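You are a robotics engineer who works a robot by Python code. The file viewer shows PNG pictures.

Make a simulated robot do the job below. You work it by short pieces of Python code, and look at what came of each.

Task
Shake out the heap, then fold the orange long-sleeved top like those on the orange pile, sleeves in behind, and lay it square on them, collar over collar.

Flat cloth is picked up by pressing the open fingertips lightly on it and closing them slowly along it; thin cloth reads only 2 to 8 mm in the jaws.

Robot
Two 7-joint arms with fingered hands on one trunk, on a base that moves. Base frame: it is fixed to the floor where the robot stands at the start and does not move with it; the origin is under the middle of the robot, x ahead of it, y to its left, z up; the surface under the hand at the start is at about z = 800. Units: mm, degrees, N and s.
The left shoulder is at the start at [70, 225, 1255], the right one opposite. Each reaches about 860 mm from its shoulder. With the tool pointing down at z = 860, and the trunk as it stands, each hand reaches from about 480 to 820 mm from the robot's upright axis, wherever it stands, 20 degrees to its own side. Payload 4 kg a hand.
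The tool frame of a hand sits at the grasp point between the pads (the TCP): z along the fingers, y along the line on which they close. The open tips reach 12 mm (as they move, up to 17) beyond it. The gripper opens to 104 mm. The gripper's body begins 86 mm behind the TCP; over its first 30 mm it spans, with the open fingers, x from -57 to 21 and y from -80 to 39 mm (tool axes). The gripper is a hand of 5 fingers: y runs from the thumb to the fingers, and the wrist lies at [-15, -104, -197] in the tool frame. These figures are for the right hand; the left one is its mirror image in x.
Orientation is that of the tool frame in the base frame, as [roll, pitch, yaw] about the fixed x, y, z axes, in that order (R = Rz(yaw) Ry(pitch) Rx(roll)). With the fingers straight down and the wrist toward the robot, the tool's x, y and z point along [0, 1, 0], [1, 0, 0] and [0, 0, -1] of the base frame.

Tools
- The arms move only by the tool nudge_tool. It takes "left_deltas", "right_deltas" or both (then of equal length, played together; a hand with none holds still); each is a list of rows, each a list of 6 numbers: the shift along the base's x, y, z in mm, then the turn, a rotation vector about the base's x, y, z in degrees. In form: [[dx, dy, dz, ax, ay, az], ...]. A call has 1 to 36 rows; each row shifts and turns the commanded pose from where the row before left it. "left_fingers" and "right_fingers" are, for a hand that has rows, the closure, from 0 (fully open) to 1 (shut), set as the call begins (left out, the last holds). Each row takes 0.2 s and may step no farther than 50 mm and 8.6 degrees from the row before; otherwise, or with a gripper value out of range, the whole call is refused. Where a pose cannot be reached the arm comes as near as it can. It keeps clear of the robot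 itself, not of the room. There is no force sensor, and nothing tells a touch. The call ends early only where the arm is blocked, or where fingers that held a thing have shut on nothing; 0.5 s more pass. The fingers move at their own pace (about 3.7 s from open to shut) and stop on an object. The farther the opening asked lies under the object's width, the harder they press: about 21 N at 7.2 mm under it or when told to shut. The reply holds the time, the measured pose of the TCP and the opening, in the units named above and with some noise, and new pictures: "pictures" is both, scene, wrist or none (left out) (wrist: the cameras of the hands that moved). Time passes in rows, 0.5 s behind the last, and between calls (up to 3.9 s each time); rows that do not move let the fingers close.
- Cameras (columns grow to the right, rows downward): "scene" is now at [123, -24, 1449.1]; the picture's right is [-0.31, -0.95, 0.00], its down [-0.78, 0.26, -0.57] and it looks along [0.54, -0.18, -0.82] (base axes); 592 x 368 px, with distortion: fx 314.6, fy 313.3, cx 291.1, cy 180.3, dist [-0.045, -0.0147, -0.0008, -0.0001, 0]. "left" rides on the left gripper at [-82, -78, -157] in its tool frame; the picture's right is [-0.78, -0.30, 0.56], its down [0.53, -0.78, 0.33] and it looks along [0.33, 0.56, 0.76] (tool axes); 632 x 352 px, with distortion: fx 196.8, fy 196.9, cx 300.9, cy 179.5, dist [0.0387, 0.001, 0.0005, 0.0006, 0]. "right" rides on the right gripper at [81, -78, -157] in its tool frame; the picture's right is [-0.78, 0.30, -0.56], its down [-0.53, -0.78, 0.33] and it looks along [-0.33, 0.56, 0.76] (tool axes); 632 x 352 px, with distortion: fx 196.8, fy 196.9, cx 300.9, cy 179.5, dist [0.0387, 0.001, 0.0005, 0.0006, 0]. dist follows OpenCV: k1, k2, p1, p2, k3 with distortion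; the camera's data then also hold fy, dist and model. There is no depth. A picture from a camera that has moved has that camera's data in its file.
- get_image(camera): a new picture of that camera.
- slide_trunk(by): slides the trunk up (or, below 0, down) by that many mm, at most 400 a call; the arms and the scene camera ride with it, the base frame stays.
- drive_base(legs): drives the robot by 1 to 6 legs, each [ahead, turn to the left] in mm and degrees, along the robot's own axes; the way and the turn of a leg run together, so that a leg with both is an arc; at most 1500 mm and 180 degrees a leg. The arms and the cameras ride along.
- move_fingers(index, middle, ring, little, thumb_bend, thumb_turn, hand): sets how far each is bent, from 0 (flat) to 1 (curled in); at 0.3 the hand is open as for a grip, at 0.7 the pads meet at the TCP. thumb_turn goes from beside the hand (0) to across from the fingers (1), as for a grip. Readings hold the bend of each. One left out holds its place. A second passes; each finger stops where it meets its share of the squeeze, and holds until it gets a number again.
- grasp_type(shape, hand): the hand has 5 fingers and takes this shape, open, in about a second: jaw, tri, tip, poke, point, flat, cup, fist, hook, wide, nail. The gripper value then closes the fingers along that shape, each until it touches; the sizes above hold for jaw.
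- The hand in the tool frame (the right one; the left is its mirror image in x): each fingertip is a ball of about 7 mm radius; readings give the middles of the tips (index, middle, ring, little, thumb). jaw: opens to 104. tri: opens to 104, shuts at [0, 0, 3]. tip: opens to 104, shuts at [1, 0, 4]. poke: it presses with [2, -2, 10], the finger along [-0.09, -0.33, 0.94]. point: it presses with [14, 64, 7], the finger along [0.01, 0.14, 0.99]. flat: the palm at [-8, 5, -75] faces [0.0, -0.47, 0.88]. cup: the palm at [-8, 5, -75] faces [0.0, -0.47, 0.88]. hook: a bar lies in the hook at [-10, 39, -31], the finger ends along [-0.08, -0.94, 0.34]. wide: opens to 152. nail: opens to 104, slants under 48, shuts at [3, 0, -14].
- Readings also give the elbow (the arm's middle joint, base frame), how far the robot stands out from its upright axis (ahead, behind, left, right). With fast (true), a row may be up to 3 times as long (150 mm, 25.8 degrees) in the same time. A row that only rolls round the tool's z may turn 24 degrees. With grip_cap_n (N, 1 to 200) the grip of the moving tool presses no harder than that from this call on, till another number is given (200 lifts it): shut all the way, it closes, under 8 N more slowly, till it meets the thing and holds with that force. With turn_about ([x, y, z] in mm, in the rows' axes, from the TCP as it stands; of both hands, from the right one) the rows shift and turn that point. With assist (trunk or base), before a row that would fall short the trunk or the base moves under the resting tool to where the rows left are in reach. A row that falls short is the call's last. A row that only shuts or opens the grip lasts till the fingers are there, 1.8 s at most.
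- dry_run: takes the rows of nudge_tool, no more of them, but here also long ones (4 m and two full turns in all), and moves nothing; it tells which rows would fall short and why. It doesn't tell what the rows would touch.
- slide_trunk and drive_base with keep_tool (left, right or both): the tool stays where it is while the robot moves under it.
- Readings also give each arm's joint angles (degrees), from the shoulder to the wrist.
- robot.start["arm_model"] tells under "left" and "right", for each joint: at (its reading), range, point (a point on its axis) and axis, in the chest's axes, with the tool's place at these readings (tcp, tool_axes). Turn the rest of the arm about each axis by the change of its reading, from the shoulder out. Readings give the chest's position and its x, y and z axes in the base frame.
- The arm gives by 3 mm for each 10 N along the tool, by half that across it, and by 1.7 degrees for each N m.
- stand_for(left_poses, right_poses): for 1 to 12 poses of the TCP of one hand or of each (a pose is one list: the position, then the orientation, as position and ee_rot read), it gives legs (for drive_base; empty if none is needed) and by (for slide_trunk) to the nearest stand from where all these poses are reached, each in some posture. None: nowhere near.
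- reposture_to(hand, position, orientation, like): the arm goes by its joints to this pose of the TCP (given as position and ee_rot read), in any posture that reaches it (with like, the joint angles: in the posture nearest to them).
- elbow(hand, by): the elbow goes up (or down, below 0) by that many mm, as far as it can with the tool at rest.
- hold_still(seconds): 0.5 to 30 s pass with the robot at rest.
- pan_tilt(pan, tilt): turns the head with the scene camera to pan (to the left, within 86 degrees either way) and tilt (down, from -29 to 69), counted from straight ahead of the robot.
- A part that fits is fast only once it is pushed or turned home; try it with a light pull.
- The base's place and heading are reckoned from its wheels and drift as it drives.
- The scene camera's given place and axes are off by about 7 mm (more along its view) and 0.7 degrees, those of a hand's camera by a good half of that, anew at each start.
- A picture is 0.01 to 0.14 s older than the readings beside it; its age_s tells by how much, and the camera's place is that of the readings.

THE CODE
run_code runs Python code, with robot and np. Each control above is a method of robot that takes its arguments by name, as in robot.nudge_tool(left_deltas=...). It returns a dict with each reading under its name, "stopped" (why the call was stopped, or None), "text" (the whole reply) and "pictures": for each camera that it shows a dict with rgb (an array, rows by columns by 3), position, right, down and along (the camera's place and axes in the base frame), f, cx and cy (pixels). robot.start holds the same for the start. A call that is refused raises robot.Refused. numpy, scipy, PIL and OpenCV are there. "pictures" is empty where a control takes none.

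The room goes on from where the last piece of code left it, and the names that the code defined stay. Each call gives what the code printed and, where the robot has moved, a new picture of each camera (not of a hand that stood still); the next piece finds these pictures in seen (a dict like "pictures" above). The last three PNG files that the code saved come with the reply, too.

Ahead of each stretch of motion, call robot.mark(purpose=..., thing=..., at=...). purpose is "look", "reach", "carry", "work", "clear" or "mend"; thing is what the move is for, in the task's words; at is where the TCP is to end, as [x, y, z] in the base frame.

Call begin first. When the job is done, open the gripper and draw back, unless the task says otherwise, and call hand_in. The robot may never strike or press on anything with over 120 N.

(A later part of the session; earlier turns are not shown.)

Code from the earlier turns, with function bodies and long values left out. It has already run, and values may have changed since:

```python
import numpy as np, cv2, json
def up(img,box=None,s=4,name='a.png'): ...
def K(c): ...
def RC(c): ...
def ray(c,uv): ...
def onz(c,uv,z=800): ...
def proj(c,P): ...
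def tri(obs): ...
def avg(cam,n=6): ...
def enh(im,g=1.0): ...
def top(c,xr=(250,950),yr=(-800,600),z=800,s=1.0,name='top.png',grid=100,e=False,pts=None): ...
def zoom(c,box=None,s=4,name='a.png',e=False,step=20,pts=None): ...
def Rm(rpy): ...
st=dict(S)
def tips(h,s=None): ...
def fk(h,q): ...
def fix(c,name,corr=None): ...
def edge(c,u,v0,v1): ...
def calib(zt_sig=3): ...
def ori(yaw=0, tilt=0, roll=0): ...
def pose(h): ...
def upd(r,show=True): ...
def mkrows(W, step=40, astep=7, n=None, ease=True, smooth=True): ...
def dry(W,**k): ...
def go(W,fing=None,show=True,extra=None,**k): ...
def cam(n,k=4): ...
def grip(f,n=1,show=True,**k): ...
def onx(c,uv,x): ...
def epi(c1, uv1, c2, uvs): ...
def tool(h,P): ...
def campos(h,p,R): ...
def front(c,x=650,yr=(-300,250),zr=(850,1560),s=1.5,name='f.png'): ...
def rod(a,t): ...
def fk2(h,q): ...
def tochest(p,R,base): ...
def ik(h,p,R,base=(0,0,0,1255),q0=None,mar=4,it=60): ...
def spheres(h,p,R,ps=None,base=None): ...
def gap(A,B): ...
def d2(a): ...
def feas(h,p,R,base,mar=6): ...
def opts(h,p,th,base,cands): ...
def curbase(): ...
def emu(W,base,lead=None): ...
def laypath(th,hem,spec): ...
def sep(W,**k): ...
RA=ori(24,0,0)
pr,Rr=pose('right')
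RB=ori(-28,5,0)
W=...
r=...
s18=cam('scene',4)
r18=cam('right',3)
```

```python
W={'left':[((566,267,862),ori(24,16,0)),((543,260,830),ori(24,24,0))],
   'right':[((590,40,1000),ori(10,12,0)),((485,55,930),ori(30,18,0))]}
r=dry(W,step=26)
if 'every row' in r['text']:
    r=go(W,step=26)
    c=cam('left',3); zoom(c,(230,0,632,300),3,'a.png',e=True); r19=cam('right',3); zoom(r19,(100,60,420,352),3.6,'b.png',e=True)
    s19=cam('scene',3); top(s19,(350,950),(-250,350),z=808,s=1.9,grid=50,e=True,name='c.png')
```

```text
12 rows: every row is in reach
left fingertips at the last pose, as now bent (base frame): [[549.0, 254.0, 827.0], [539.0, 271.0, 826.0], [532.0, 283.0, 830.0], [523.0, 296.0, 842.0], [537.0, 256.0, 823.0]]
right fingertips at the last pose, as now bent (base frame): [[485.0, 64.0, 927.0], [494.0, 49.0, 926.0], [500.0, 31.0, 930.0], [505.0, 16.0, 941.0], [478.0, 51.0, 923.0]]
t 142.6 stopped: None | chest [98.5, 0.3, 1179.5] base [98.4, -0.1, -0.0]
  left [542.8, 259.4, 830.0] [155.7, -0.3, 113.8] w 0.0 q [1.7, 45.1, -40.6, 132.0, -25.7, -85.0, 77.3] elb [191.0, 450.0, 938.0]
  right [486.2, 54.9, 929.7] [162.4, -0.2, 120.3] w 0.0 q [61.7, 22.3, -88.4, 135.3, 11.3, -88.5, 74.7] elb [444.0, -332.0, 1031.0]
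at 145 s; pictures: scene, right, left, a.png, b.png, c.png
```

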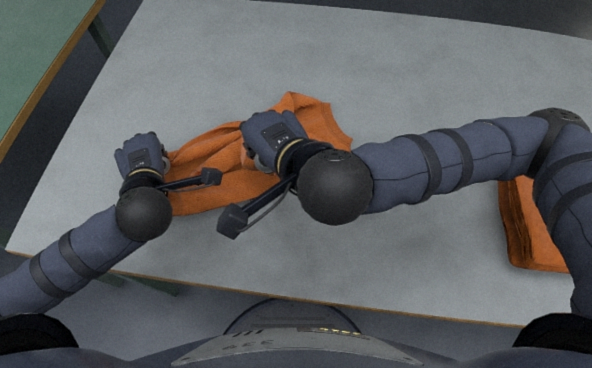

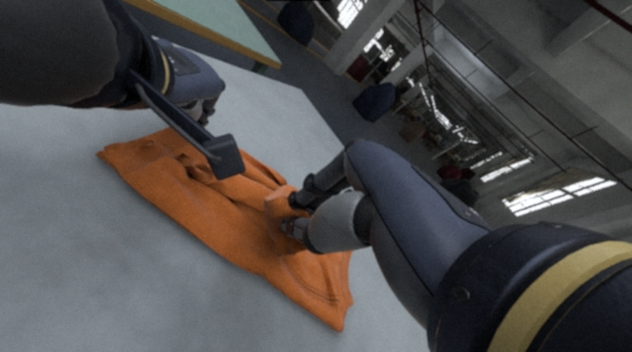

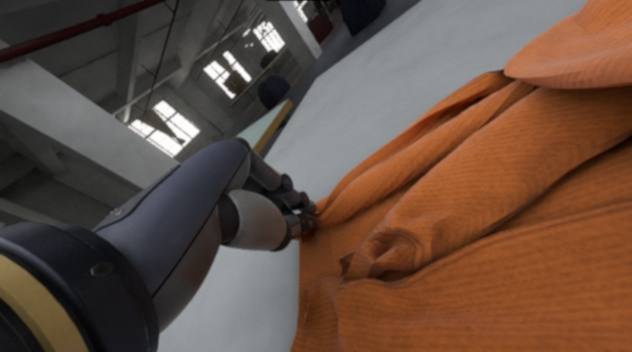

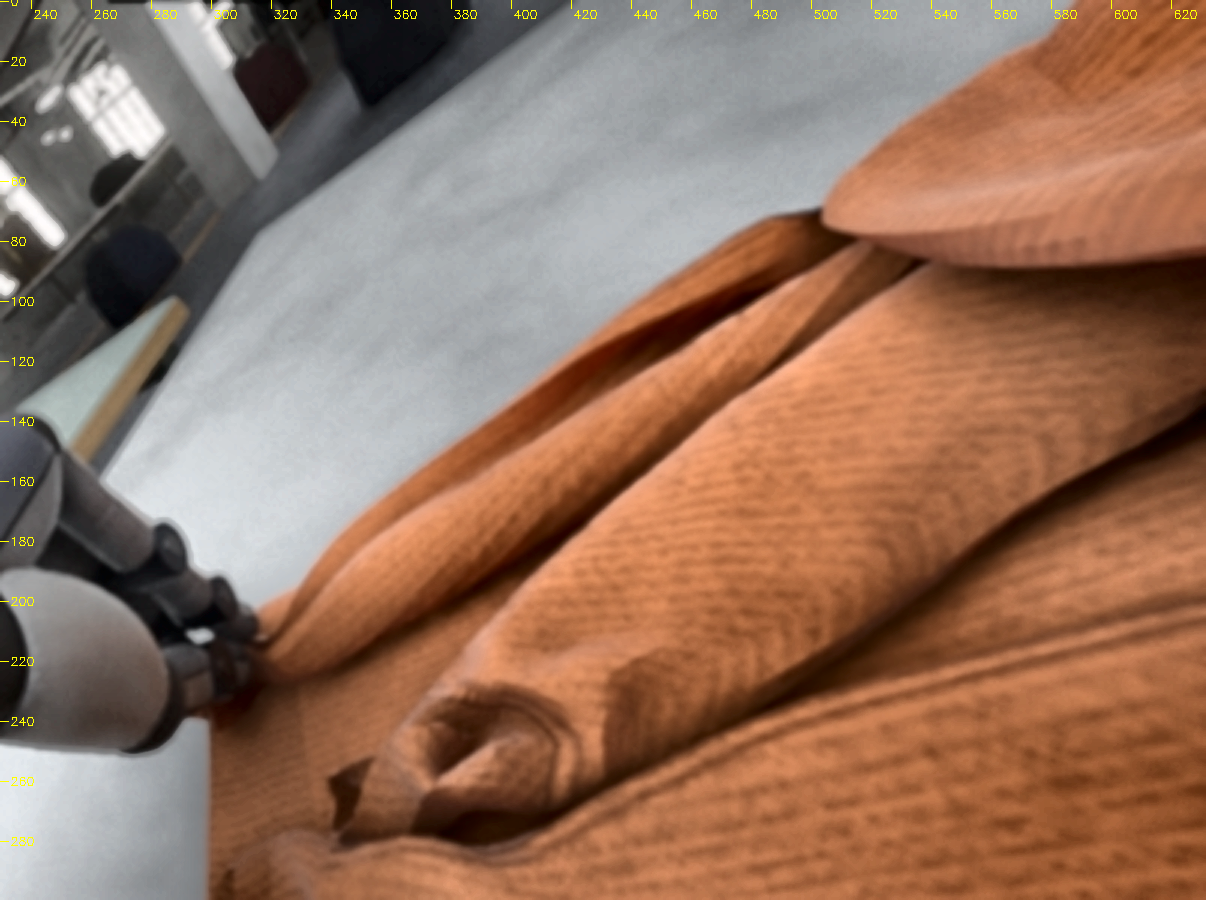

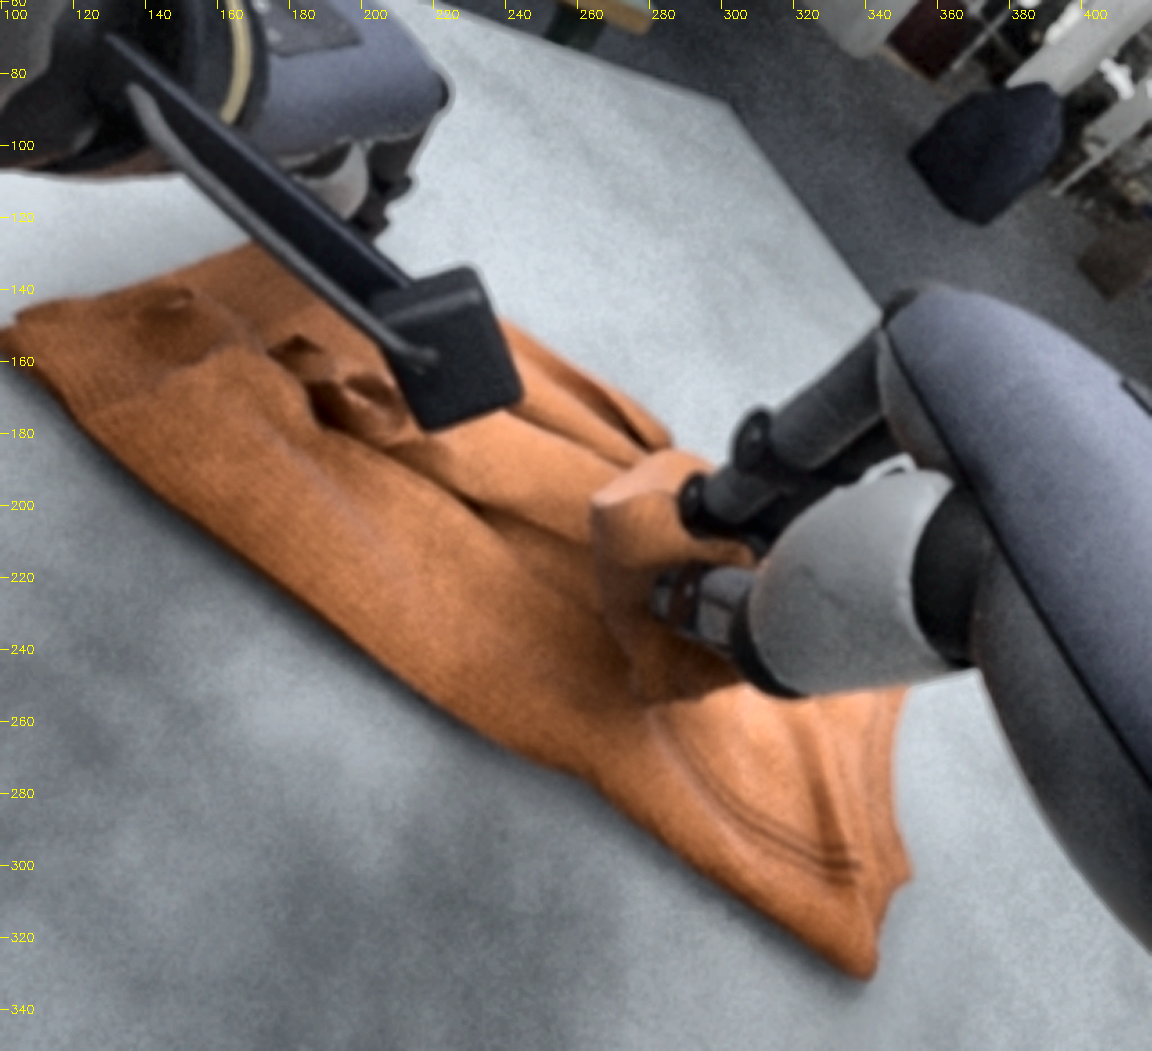

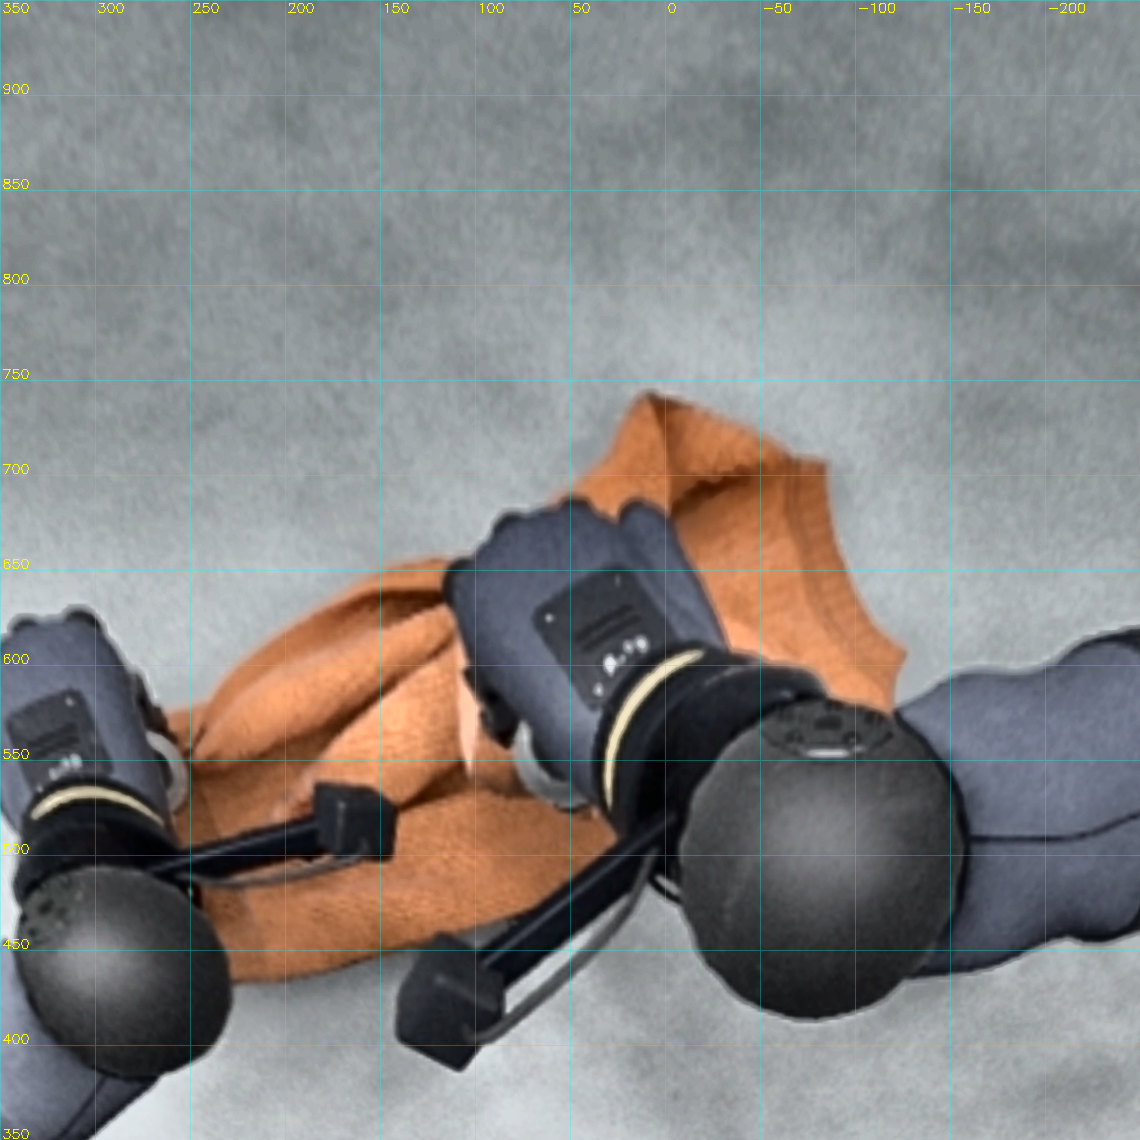

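```python
W={'left':[((560,267,868),ori(22,16,0)),((582,276,884),ori(20,8,0))],
   'right':[((560,80,1020),ori(24,16,0)),((640,115,1062),ori(22,15,0))]}
for a,b in zip(W['left'],W['right']): print(gap(spheres('left',*a),spheres('right',*b)))
r=dry(W,step=26)
if 'every row' in r['text']:
    robot.mark(purpose='mend',thing='pleat in the far side of the orange top',at=[582,276,884])
    r=go(W,step=26)
    c=cam('left',3); zoom(c,(230,0,632,352),3,'a.png',e=True); r19=cam('right',3); zoom(r19,(100,100,420,352),3.6,'b.png',e=True)
    s19=cam('scene',3); zoom(s19,(130,0,380,240),4.5,'c.png',e=True)
```

```text
45.205359835648096
64.57140582822471
10 rows: every row is in reach
left fingertips at the last pose, as now bent (base frame): [[589.0, 269.0, 881.0], [579.0, 288.0, 880.0], [572.0, 301.0, 884.0], [568.0, 315.0, 896.0], [576.0, 273.0, 880.0]]
right fingertips at the last pose, as now bent (base frame): [[640.0, 124.0, 1059.0], [646.0, 107.0, 1058.0], [650.0, 89.0, 1062.0], [653.0, 74.0, 1074.0], [631.0, 113.0, 1056.0]]
t 149.7 stopped: None | chest [98.5, 0.4, 1179.9] base [98.4, -0.1, -0.0]
  left [582.5, 276.0, 884.2] [171.8, 0.2, 110.3] w 0.0 q [17.4, 47.5, -28.7, 129.8, 12.4, -91.7, 62.2] elb [254.0, 462.0, 966.0]
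  right [639.6, 115.1, 1062.2] [164.6, 0.0, 112.0] w 0.0 q [78.7, 7.4, -70.4, 102.6, 34.3, -87.2, 62.1] elb [493.0, -249.0, 1122.0]
at 152 s; pictures: scene, right, left, a.png, b.png, c.png
```

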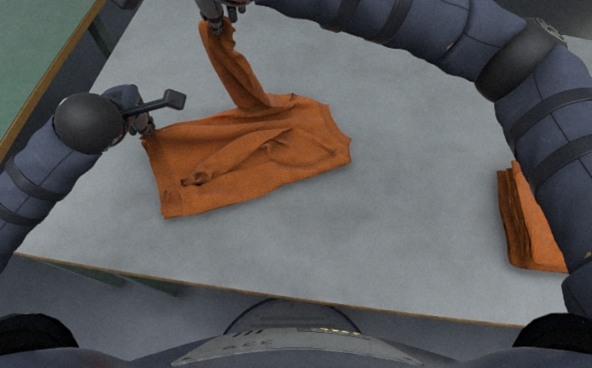

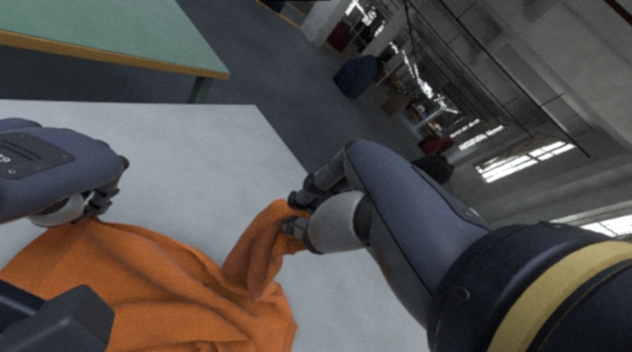

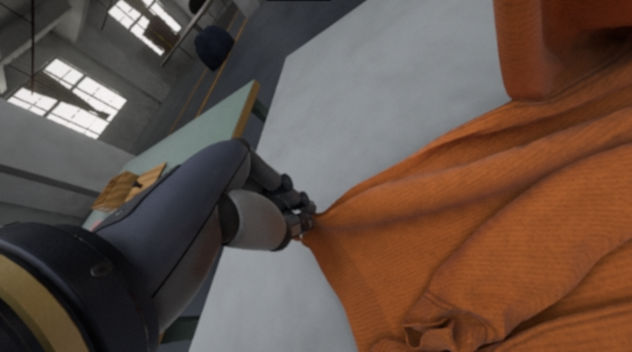

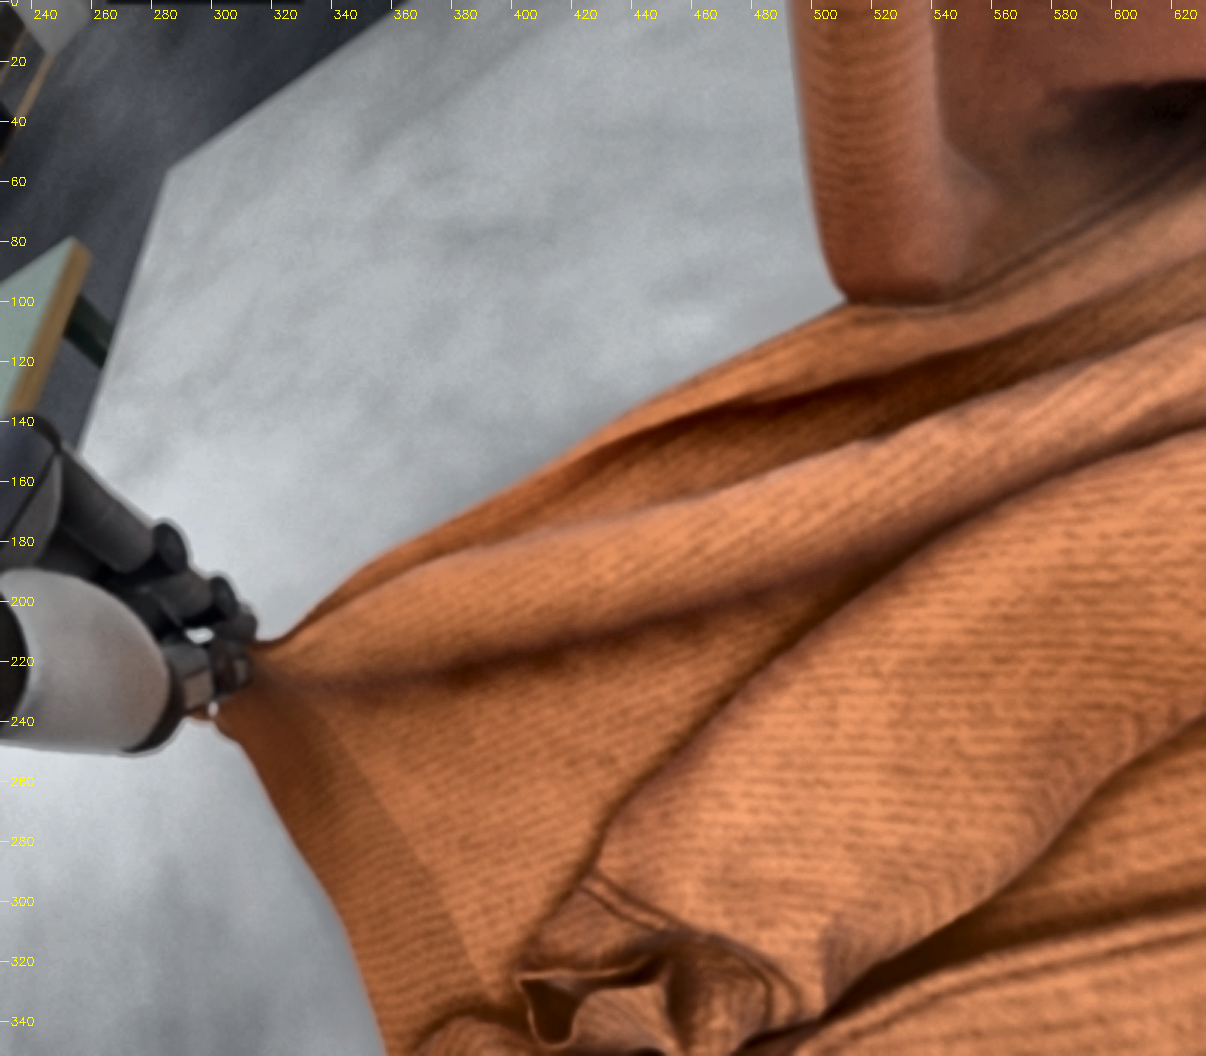

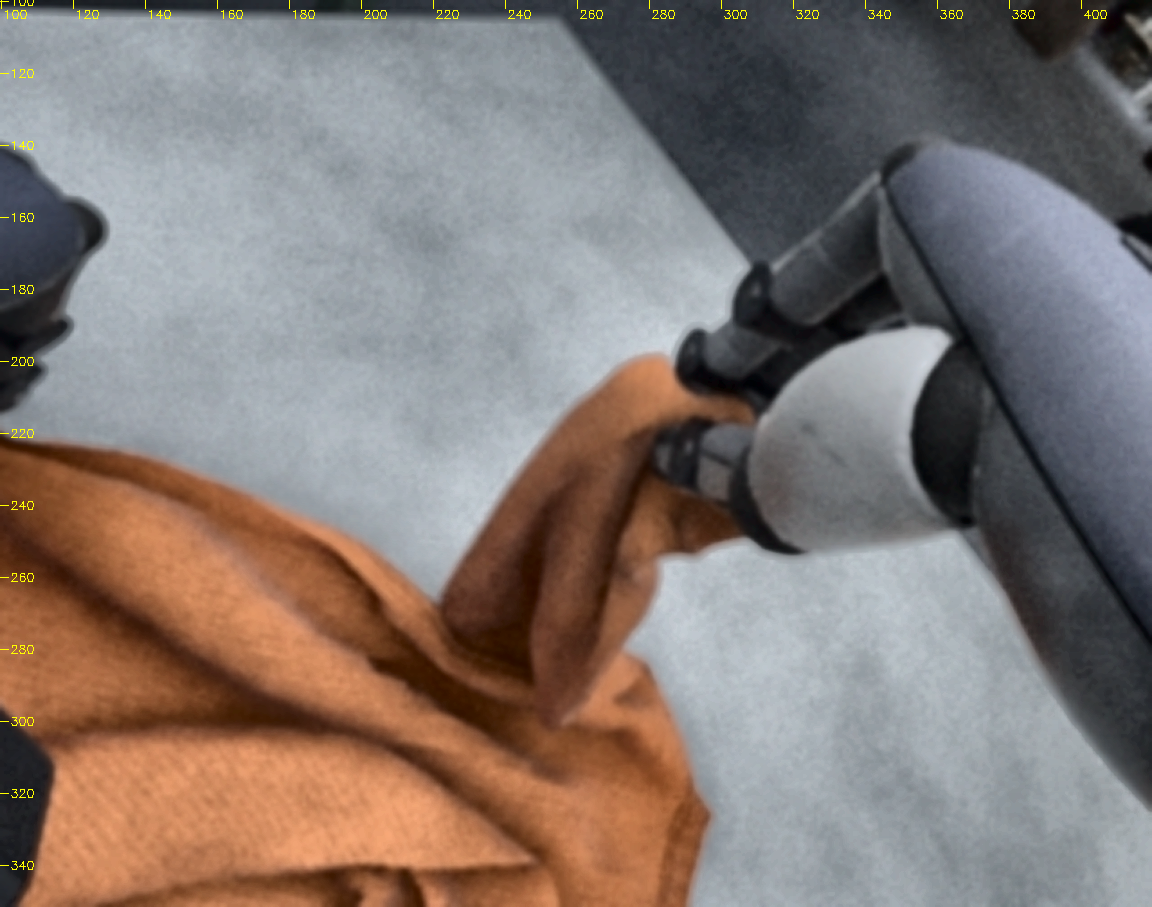

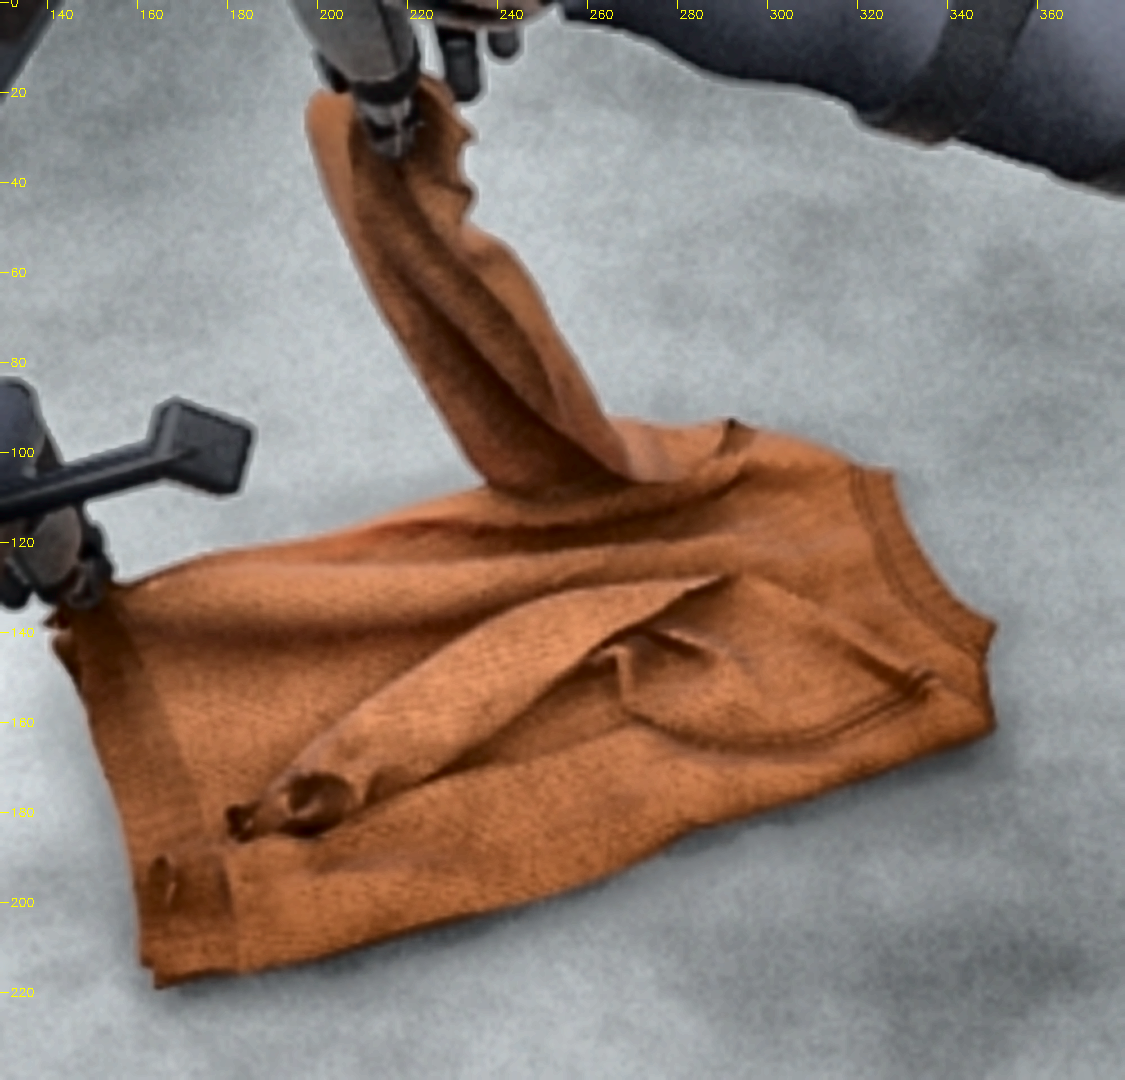

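```python
l19=c
ap=tri([(s19,(237.5,108)),(l19,(511,99)),(r19,(222,267))]); print('armpit',ap,np.linalg.norm(ap[0]-pose('right')[0]),np.linalg.norm(ap[0]-pose('left')[0]))
sh=tri([(s19,(291.5,93)),(r19,(274,282))]); print('shoulder',sh,np.linalg.norm(sh[0]-pose('right')[0]))
print('neck far',tri([(s19,(327,104.5)),(r19,(296.5,327))]))
print('pleat',tri([(s19,(269,106)),(r19,(254,301))]))
```

```text
armpit (array([650.5, 112.2, 860.7]), [2.2, 1.5, 0.9]) 201.8154354849995 178.90413634122606
shoulder (array([732.3,   4.8, 807.7]), [4.6, 4.6]) 292.4544921863913
neck far (array([700.8, -78.1, 808.7]), [0.4, 0.4])
pleat (array([643.5,  45.1, 874.5]), [2.9, 2.9])
at 152 s; pictures: none, as the robot has not moved
```

```python
W={'left':[((586,281,886),ori(20,8,0))],'right':[((700,40,1085),ori(15,15,0))]}
r=dry(W,step=22)
if 'every row' in r['text']:
    r=go(W,step=22)
    l20=cam('left',3); zoom(l20,(230,0,632,352),3,'a.png',e=True); r20=cam('right',3); zoom(r20,(100,100,420,352),3.6,'b.png',e=True)
    s20=cam('scene',3); zoom(s20,(130,0,380,240),4.5,'c.png',e=True)
```

```text
7 rows: every row is in reach
left fingertips at the last pose, as now bent (base frame): [[593.0, 275.0, 882.0], [582.0, 293.0, 881.0], [576.0, 306.0, 886.0], [572.0, 320.0, 898.0], [581.0, 279.0, 882.0]]
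right fingertips at the last pose, as now bent (base frame): [[701.0, 49.0, 1082.0], [705.0, 31.0, 1081.0], [707.0, 13.0, 1085.0], [709.0, -2.0, 1097.0], [691.0, 39.0, 1078.0]]
t 158.8 stopped: None | chest [98.5, 0.4, 1179.8] base [98.4, -0.1, -0.0]
  left [585.5, 280.7, 885.8] [172.3, 0.1, 109.8] w 0.0 q [17.7, 48.1, -27.9, 129.2, 14.1, -91.0, 61.2] elb [255.0, 465.0, 969.0]
  right [700.5, 40.3, 1084.7] [165.0, -0.2, 105.1] w 0.0 q [80.5, 15.3, -66.4, 98.5, 37.9, -85.4, 57.6] elb [488.0, -295.0, 1134.0]
at 160 s; pictures: scene, right, left, a.png, b.png, c.png
```

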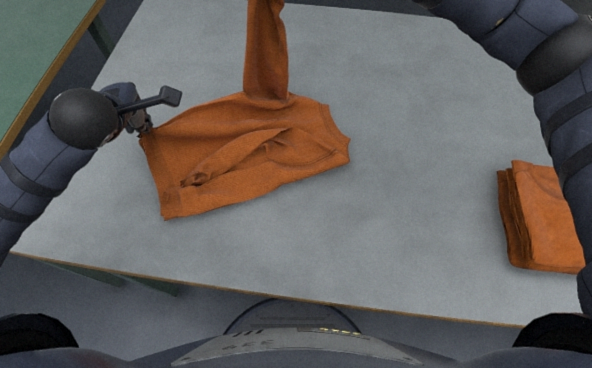

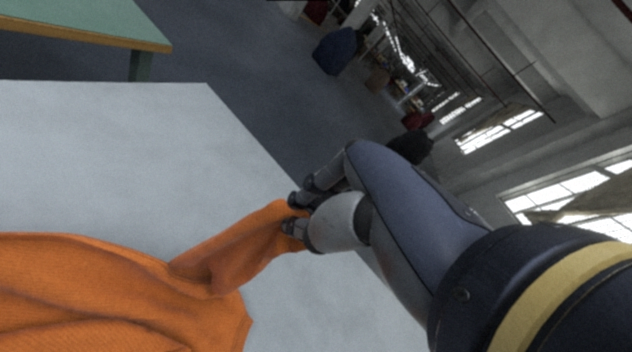

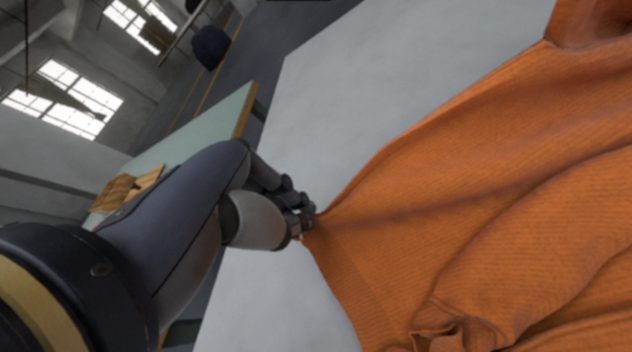

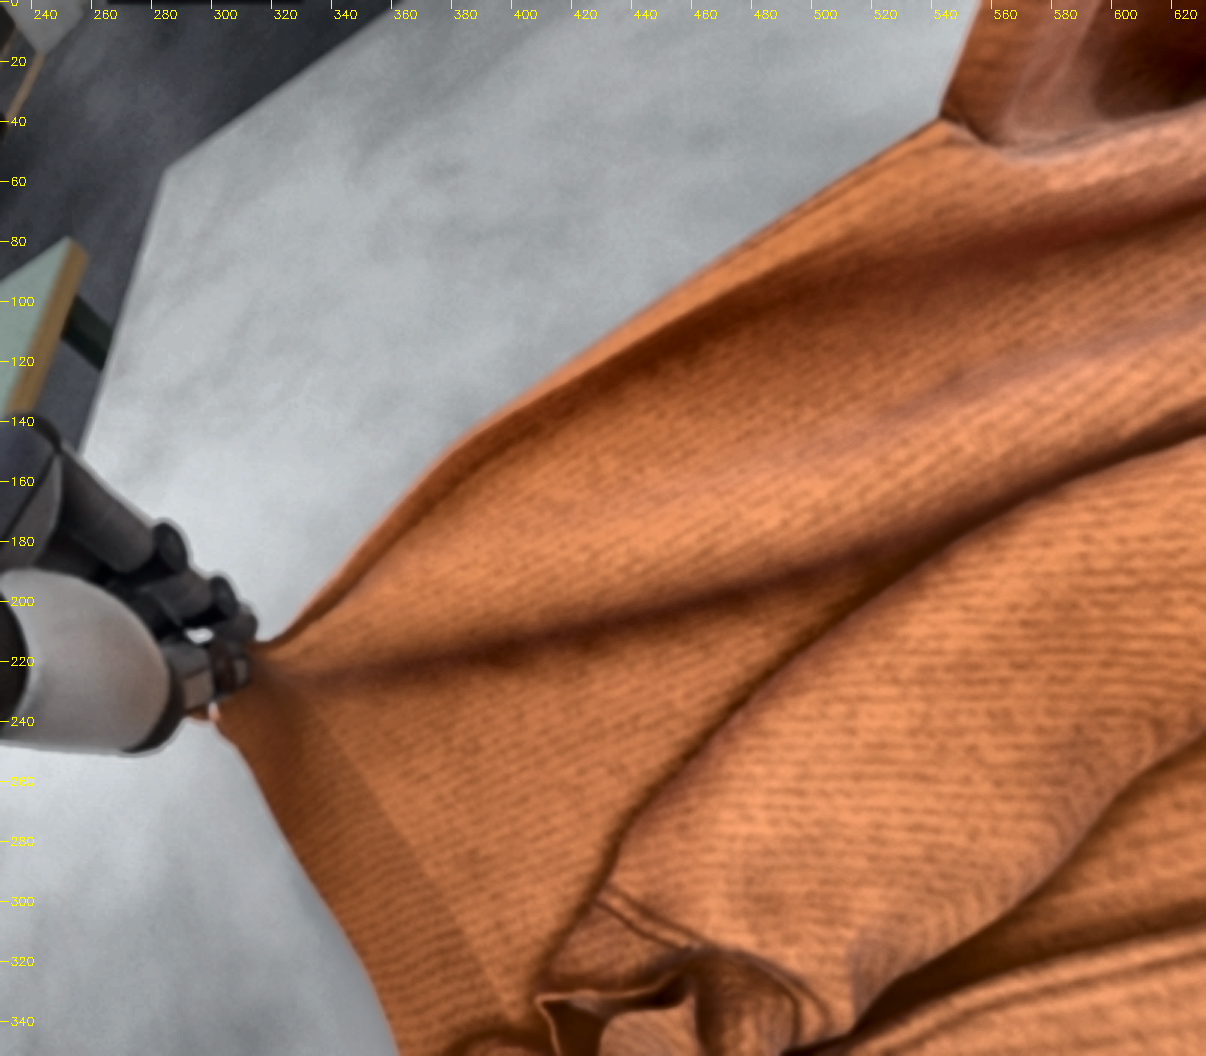

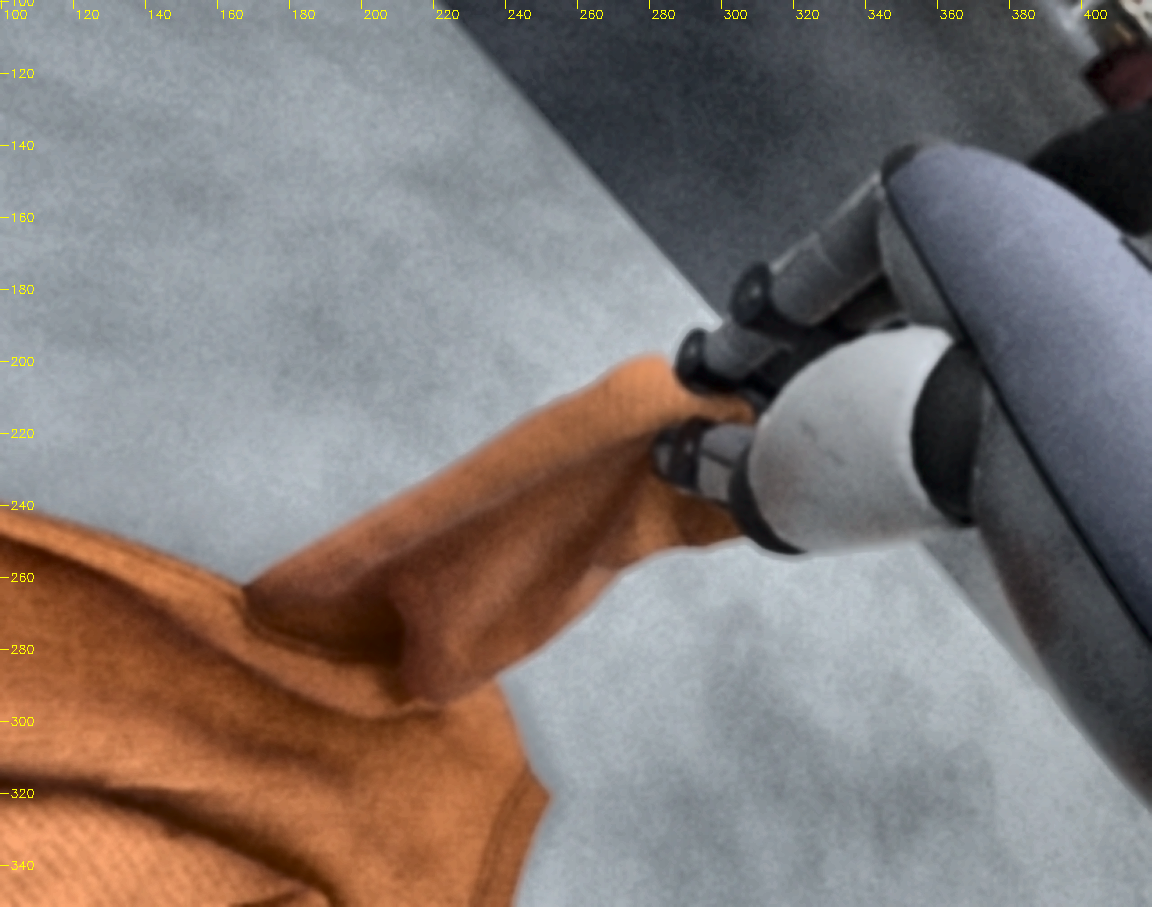

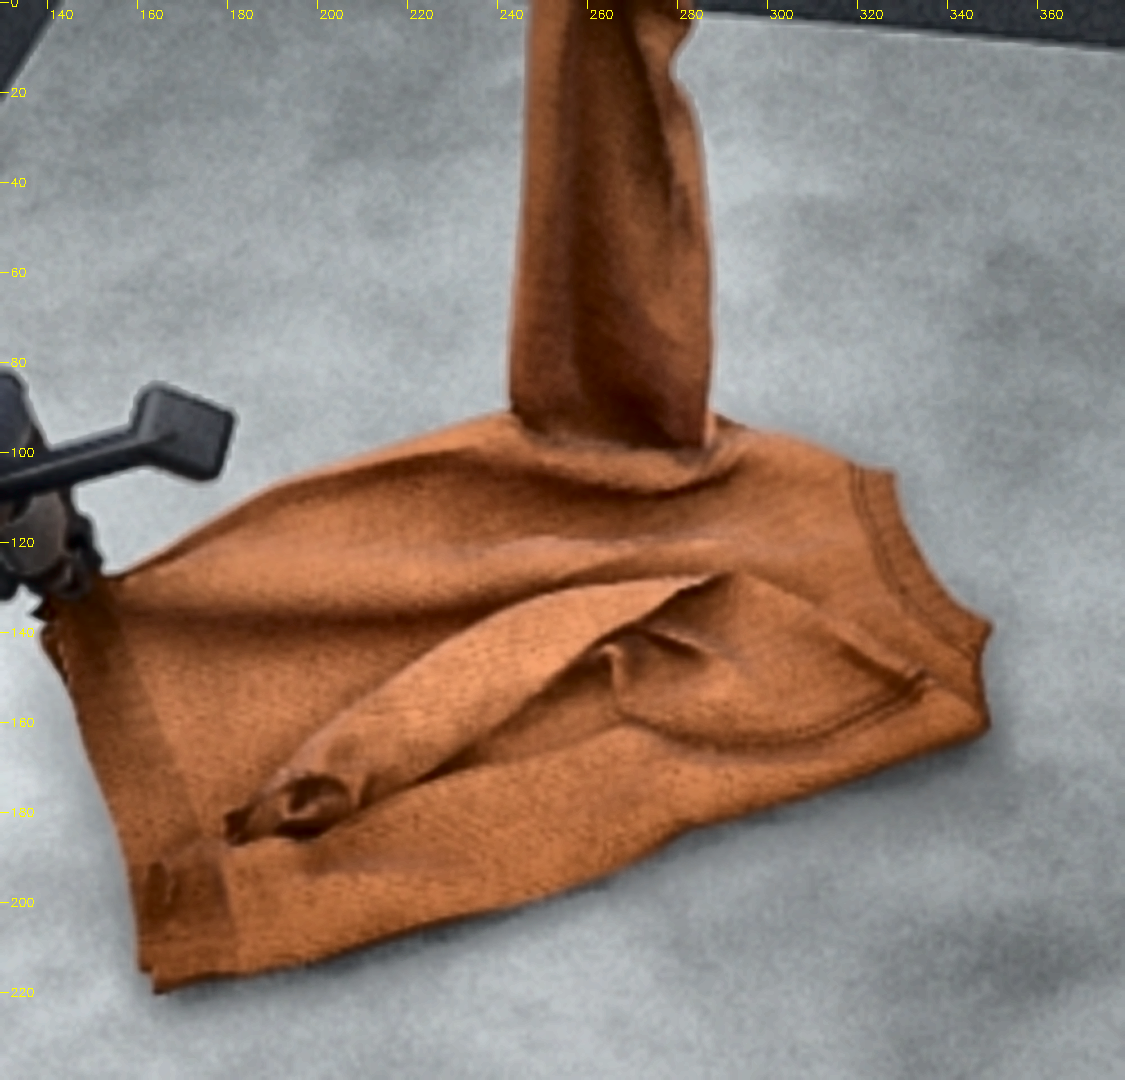

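```python
ap=tri([(s20,(243,91)),(l20,(543,39)),(r20,(168,263))]); print('armpit',ap,np.linalg.norm(ap[0]-pose('right')[0]),np.linalg.norm(ap[0]-pose('left')[0]))
W={'left':[((582,274,882),ori(18,10,0)),((566,266,870),ori(15,15,0)),((548,258,848),ori(12,18,0))],
   'right':[((600,15,1065),ori(20,16,0)),((505,-5,1000),ori(28,18,0)),((452,-5,925),ori(35,18,0))]}
for a,b in zip(W['left'],W['right']): print(gap(spheres('left',*a),spheres('right',*b)))
r=dry(W,step=26)
if 'every row' in r['text']:
    robot.mark(purpose='work',thing='fold the far side and sleeve in over the back',at=[452,-5,925])
    r=go(W,step=26)
    l20=cam('left',3); zoom(l20,(230,0,632,352),3,'a.png',e=True); r20=cam('right',3); zoom(r20,(100,60,420,352),3.6,'b.png',e=True)
    s20=cam('scene',3); top(s20,(350,950),(-250,350),z=815,s=1.9,grid=50,e=True,name='c.png')
```

```text
armpit (array([670.6,  99. , 886.1]), [0.6, 0.5, 0.4]) 209.24067482208142 200.6414463663976
123.27657347294249
110.88284232674022
97.08275884793196
14 rows: right hand would fall short: row 11, 12, 13 (row 11: joint 4 at its end (1 is at the shoulder); short by 22.0 mm and 2.0 degrees; the last pose is in reach with the trunk moved by 50.0 mm; with assist the robot looks for a place from which the rows are in reach)
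left fingertips at the last pose, as now bent (base frame): [[555.0, 251.0, 845.0], [547.0, 271.0, 843.0], [542.0, 284.0, 848.0], [538.0, 298.0, 860.0], [544.0, 257.0, 843.0]]
right fingertips at the last pose, as now bent (base frame): [[450.0, 4.0, 922.0], [460.0, -11.0, 921.0], [467.0, -28.0, 925.0], [473.0, -42.0, 937.0], [444.0, -9.0, 918.0]]
at 160 s; pictures: scene
```

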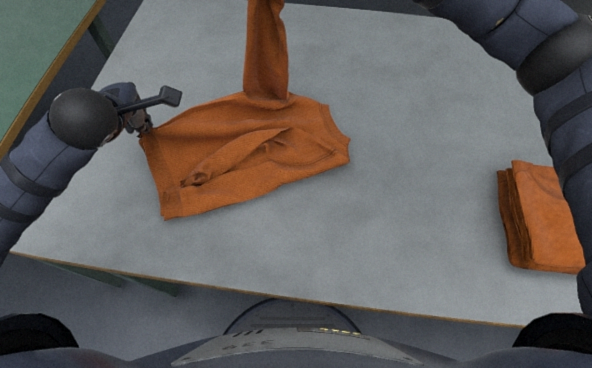

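```python
WL=[((582,274,882),ori(18,10,0)),((566,266,870),ori(15,15,0)),((548,258,848),ori(12,18,0))]
for o in [((25,10,0),(45,4,0),(55,0,0)),((20,10,0),(30,5,0),(35,3,0)),((25,10,-5),(45,8,-12),(55,5,-15)),((10,12,0),(5,12,0),(5,12,0))]:
    W={'left':WL,'right':[((600,15,1065),ori(*o[0])),((505,-5,1000),ori(*o[1])),((452,-5,925),ori(*o[2]))]}
    rows=mkrows(W,step=26); t=robot.dry_run(**{h+'_deltas':v.tolist() for h,v in rows.items()})['text']
    print(o,[round(gap(spheres('left',*a),spheres('right',*b))) for a,b in zip(W['left'],W['right'])],t.split('\n')[0][:200])
```

```text
((25, 10, 0), (45, 4, 0), (55, 0, 0)) [129, 102, 83] every row is in reach
((20, 10, 0), (30, 5, 0), (35, 3, 0)) [125, 108, 91] every row is in reach
((25, 10, -5), (45, 8, -12), (55, 5, -15)) [125, 96, 73] every row is in reach
((10, 12, 0), (5, 12, 0), (5, 12, 0)) [117, 104, 95] every row is in reach
at 160 s; pictures: scene
```

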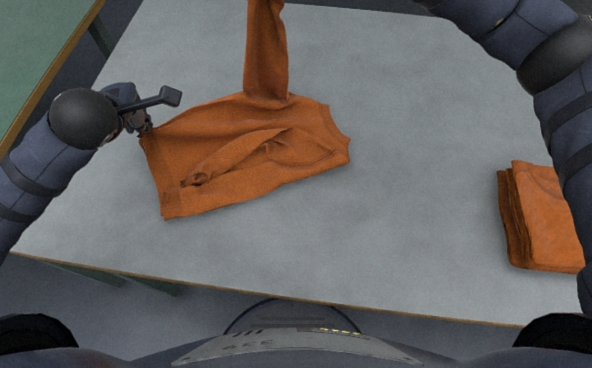

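```python
o=((20,10,0),(30,5,0),(38,3,0))
W={'left':WL,'right':[((600,15,1065),ori(*o[0])),((505,-5,1000),ori(*o[1])),((452,-5,925),ori(*o[2]))]}
r=dry(W,step=26)
if 'every row' in r['text']:
    robot.mark(purpose='work',thing='fold the far side and sleeve in over the back',at=[452,-5,925])
    r=go(W,step=26)
    l20=cam('left',3); zoom(l20,(230,0,632,352),3,'a.png',e=True); r20=cam('right',3); zoom(r20,(100,60,420,352),3.6,'b.png',e=True)
    s20=cam('scene',3); top(s20,(350,950),(-250,350),z=815,s=1.9,grid=50,e=True,name='c.png')
```

```text
14 rows: every row is in reach
left fingertips at the last pose, as now bent (base frame): [[555.0, 251.0, 845.0], [547.0, 271.0, 843.0], [542.0, 284.0, 848.0], [538.0, 298.0, 860.0], [544.0, 257.0, 843.0]]
right fingertips at the last pose, as now bent (base frame): [[449.0, 3.0, 921.0], [459.0, -12.0, 920.0], [468.0, -27.0, 925.0], [478.0, -39.0, 937.0], [443.0, -10.0, 921.0]]
t 163.3 stopped: None | chest [98.5, 0.3, 1180.1] base [98.4, -0.1, -0.0]
  left [548.3, 257.3, 848.0] [162.3, -0.1, 102.2] w 0.0 q [2.4, 51.8, -32.7, 135.0, -6.3, -76.2, 67.8] elb [195.0, 478.0, 968.0]
  right [451.6, -4.8, 924.5] [177.1, 0.1, 127.9] w 0.0 q [59.9, 31.9, -78.6, 140.8, 33.6, -87.4, 61.1] elb [421.0, -383.0, 1038.0]
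at 163 s; pictures: scene, right, left, a.png, b.png, c.png
```

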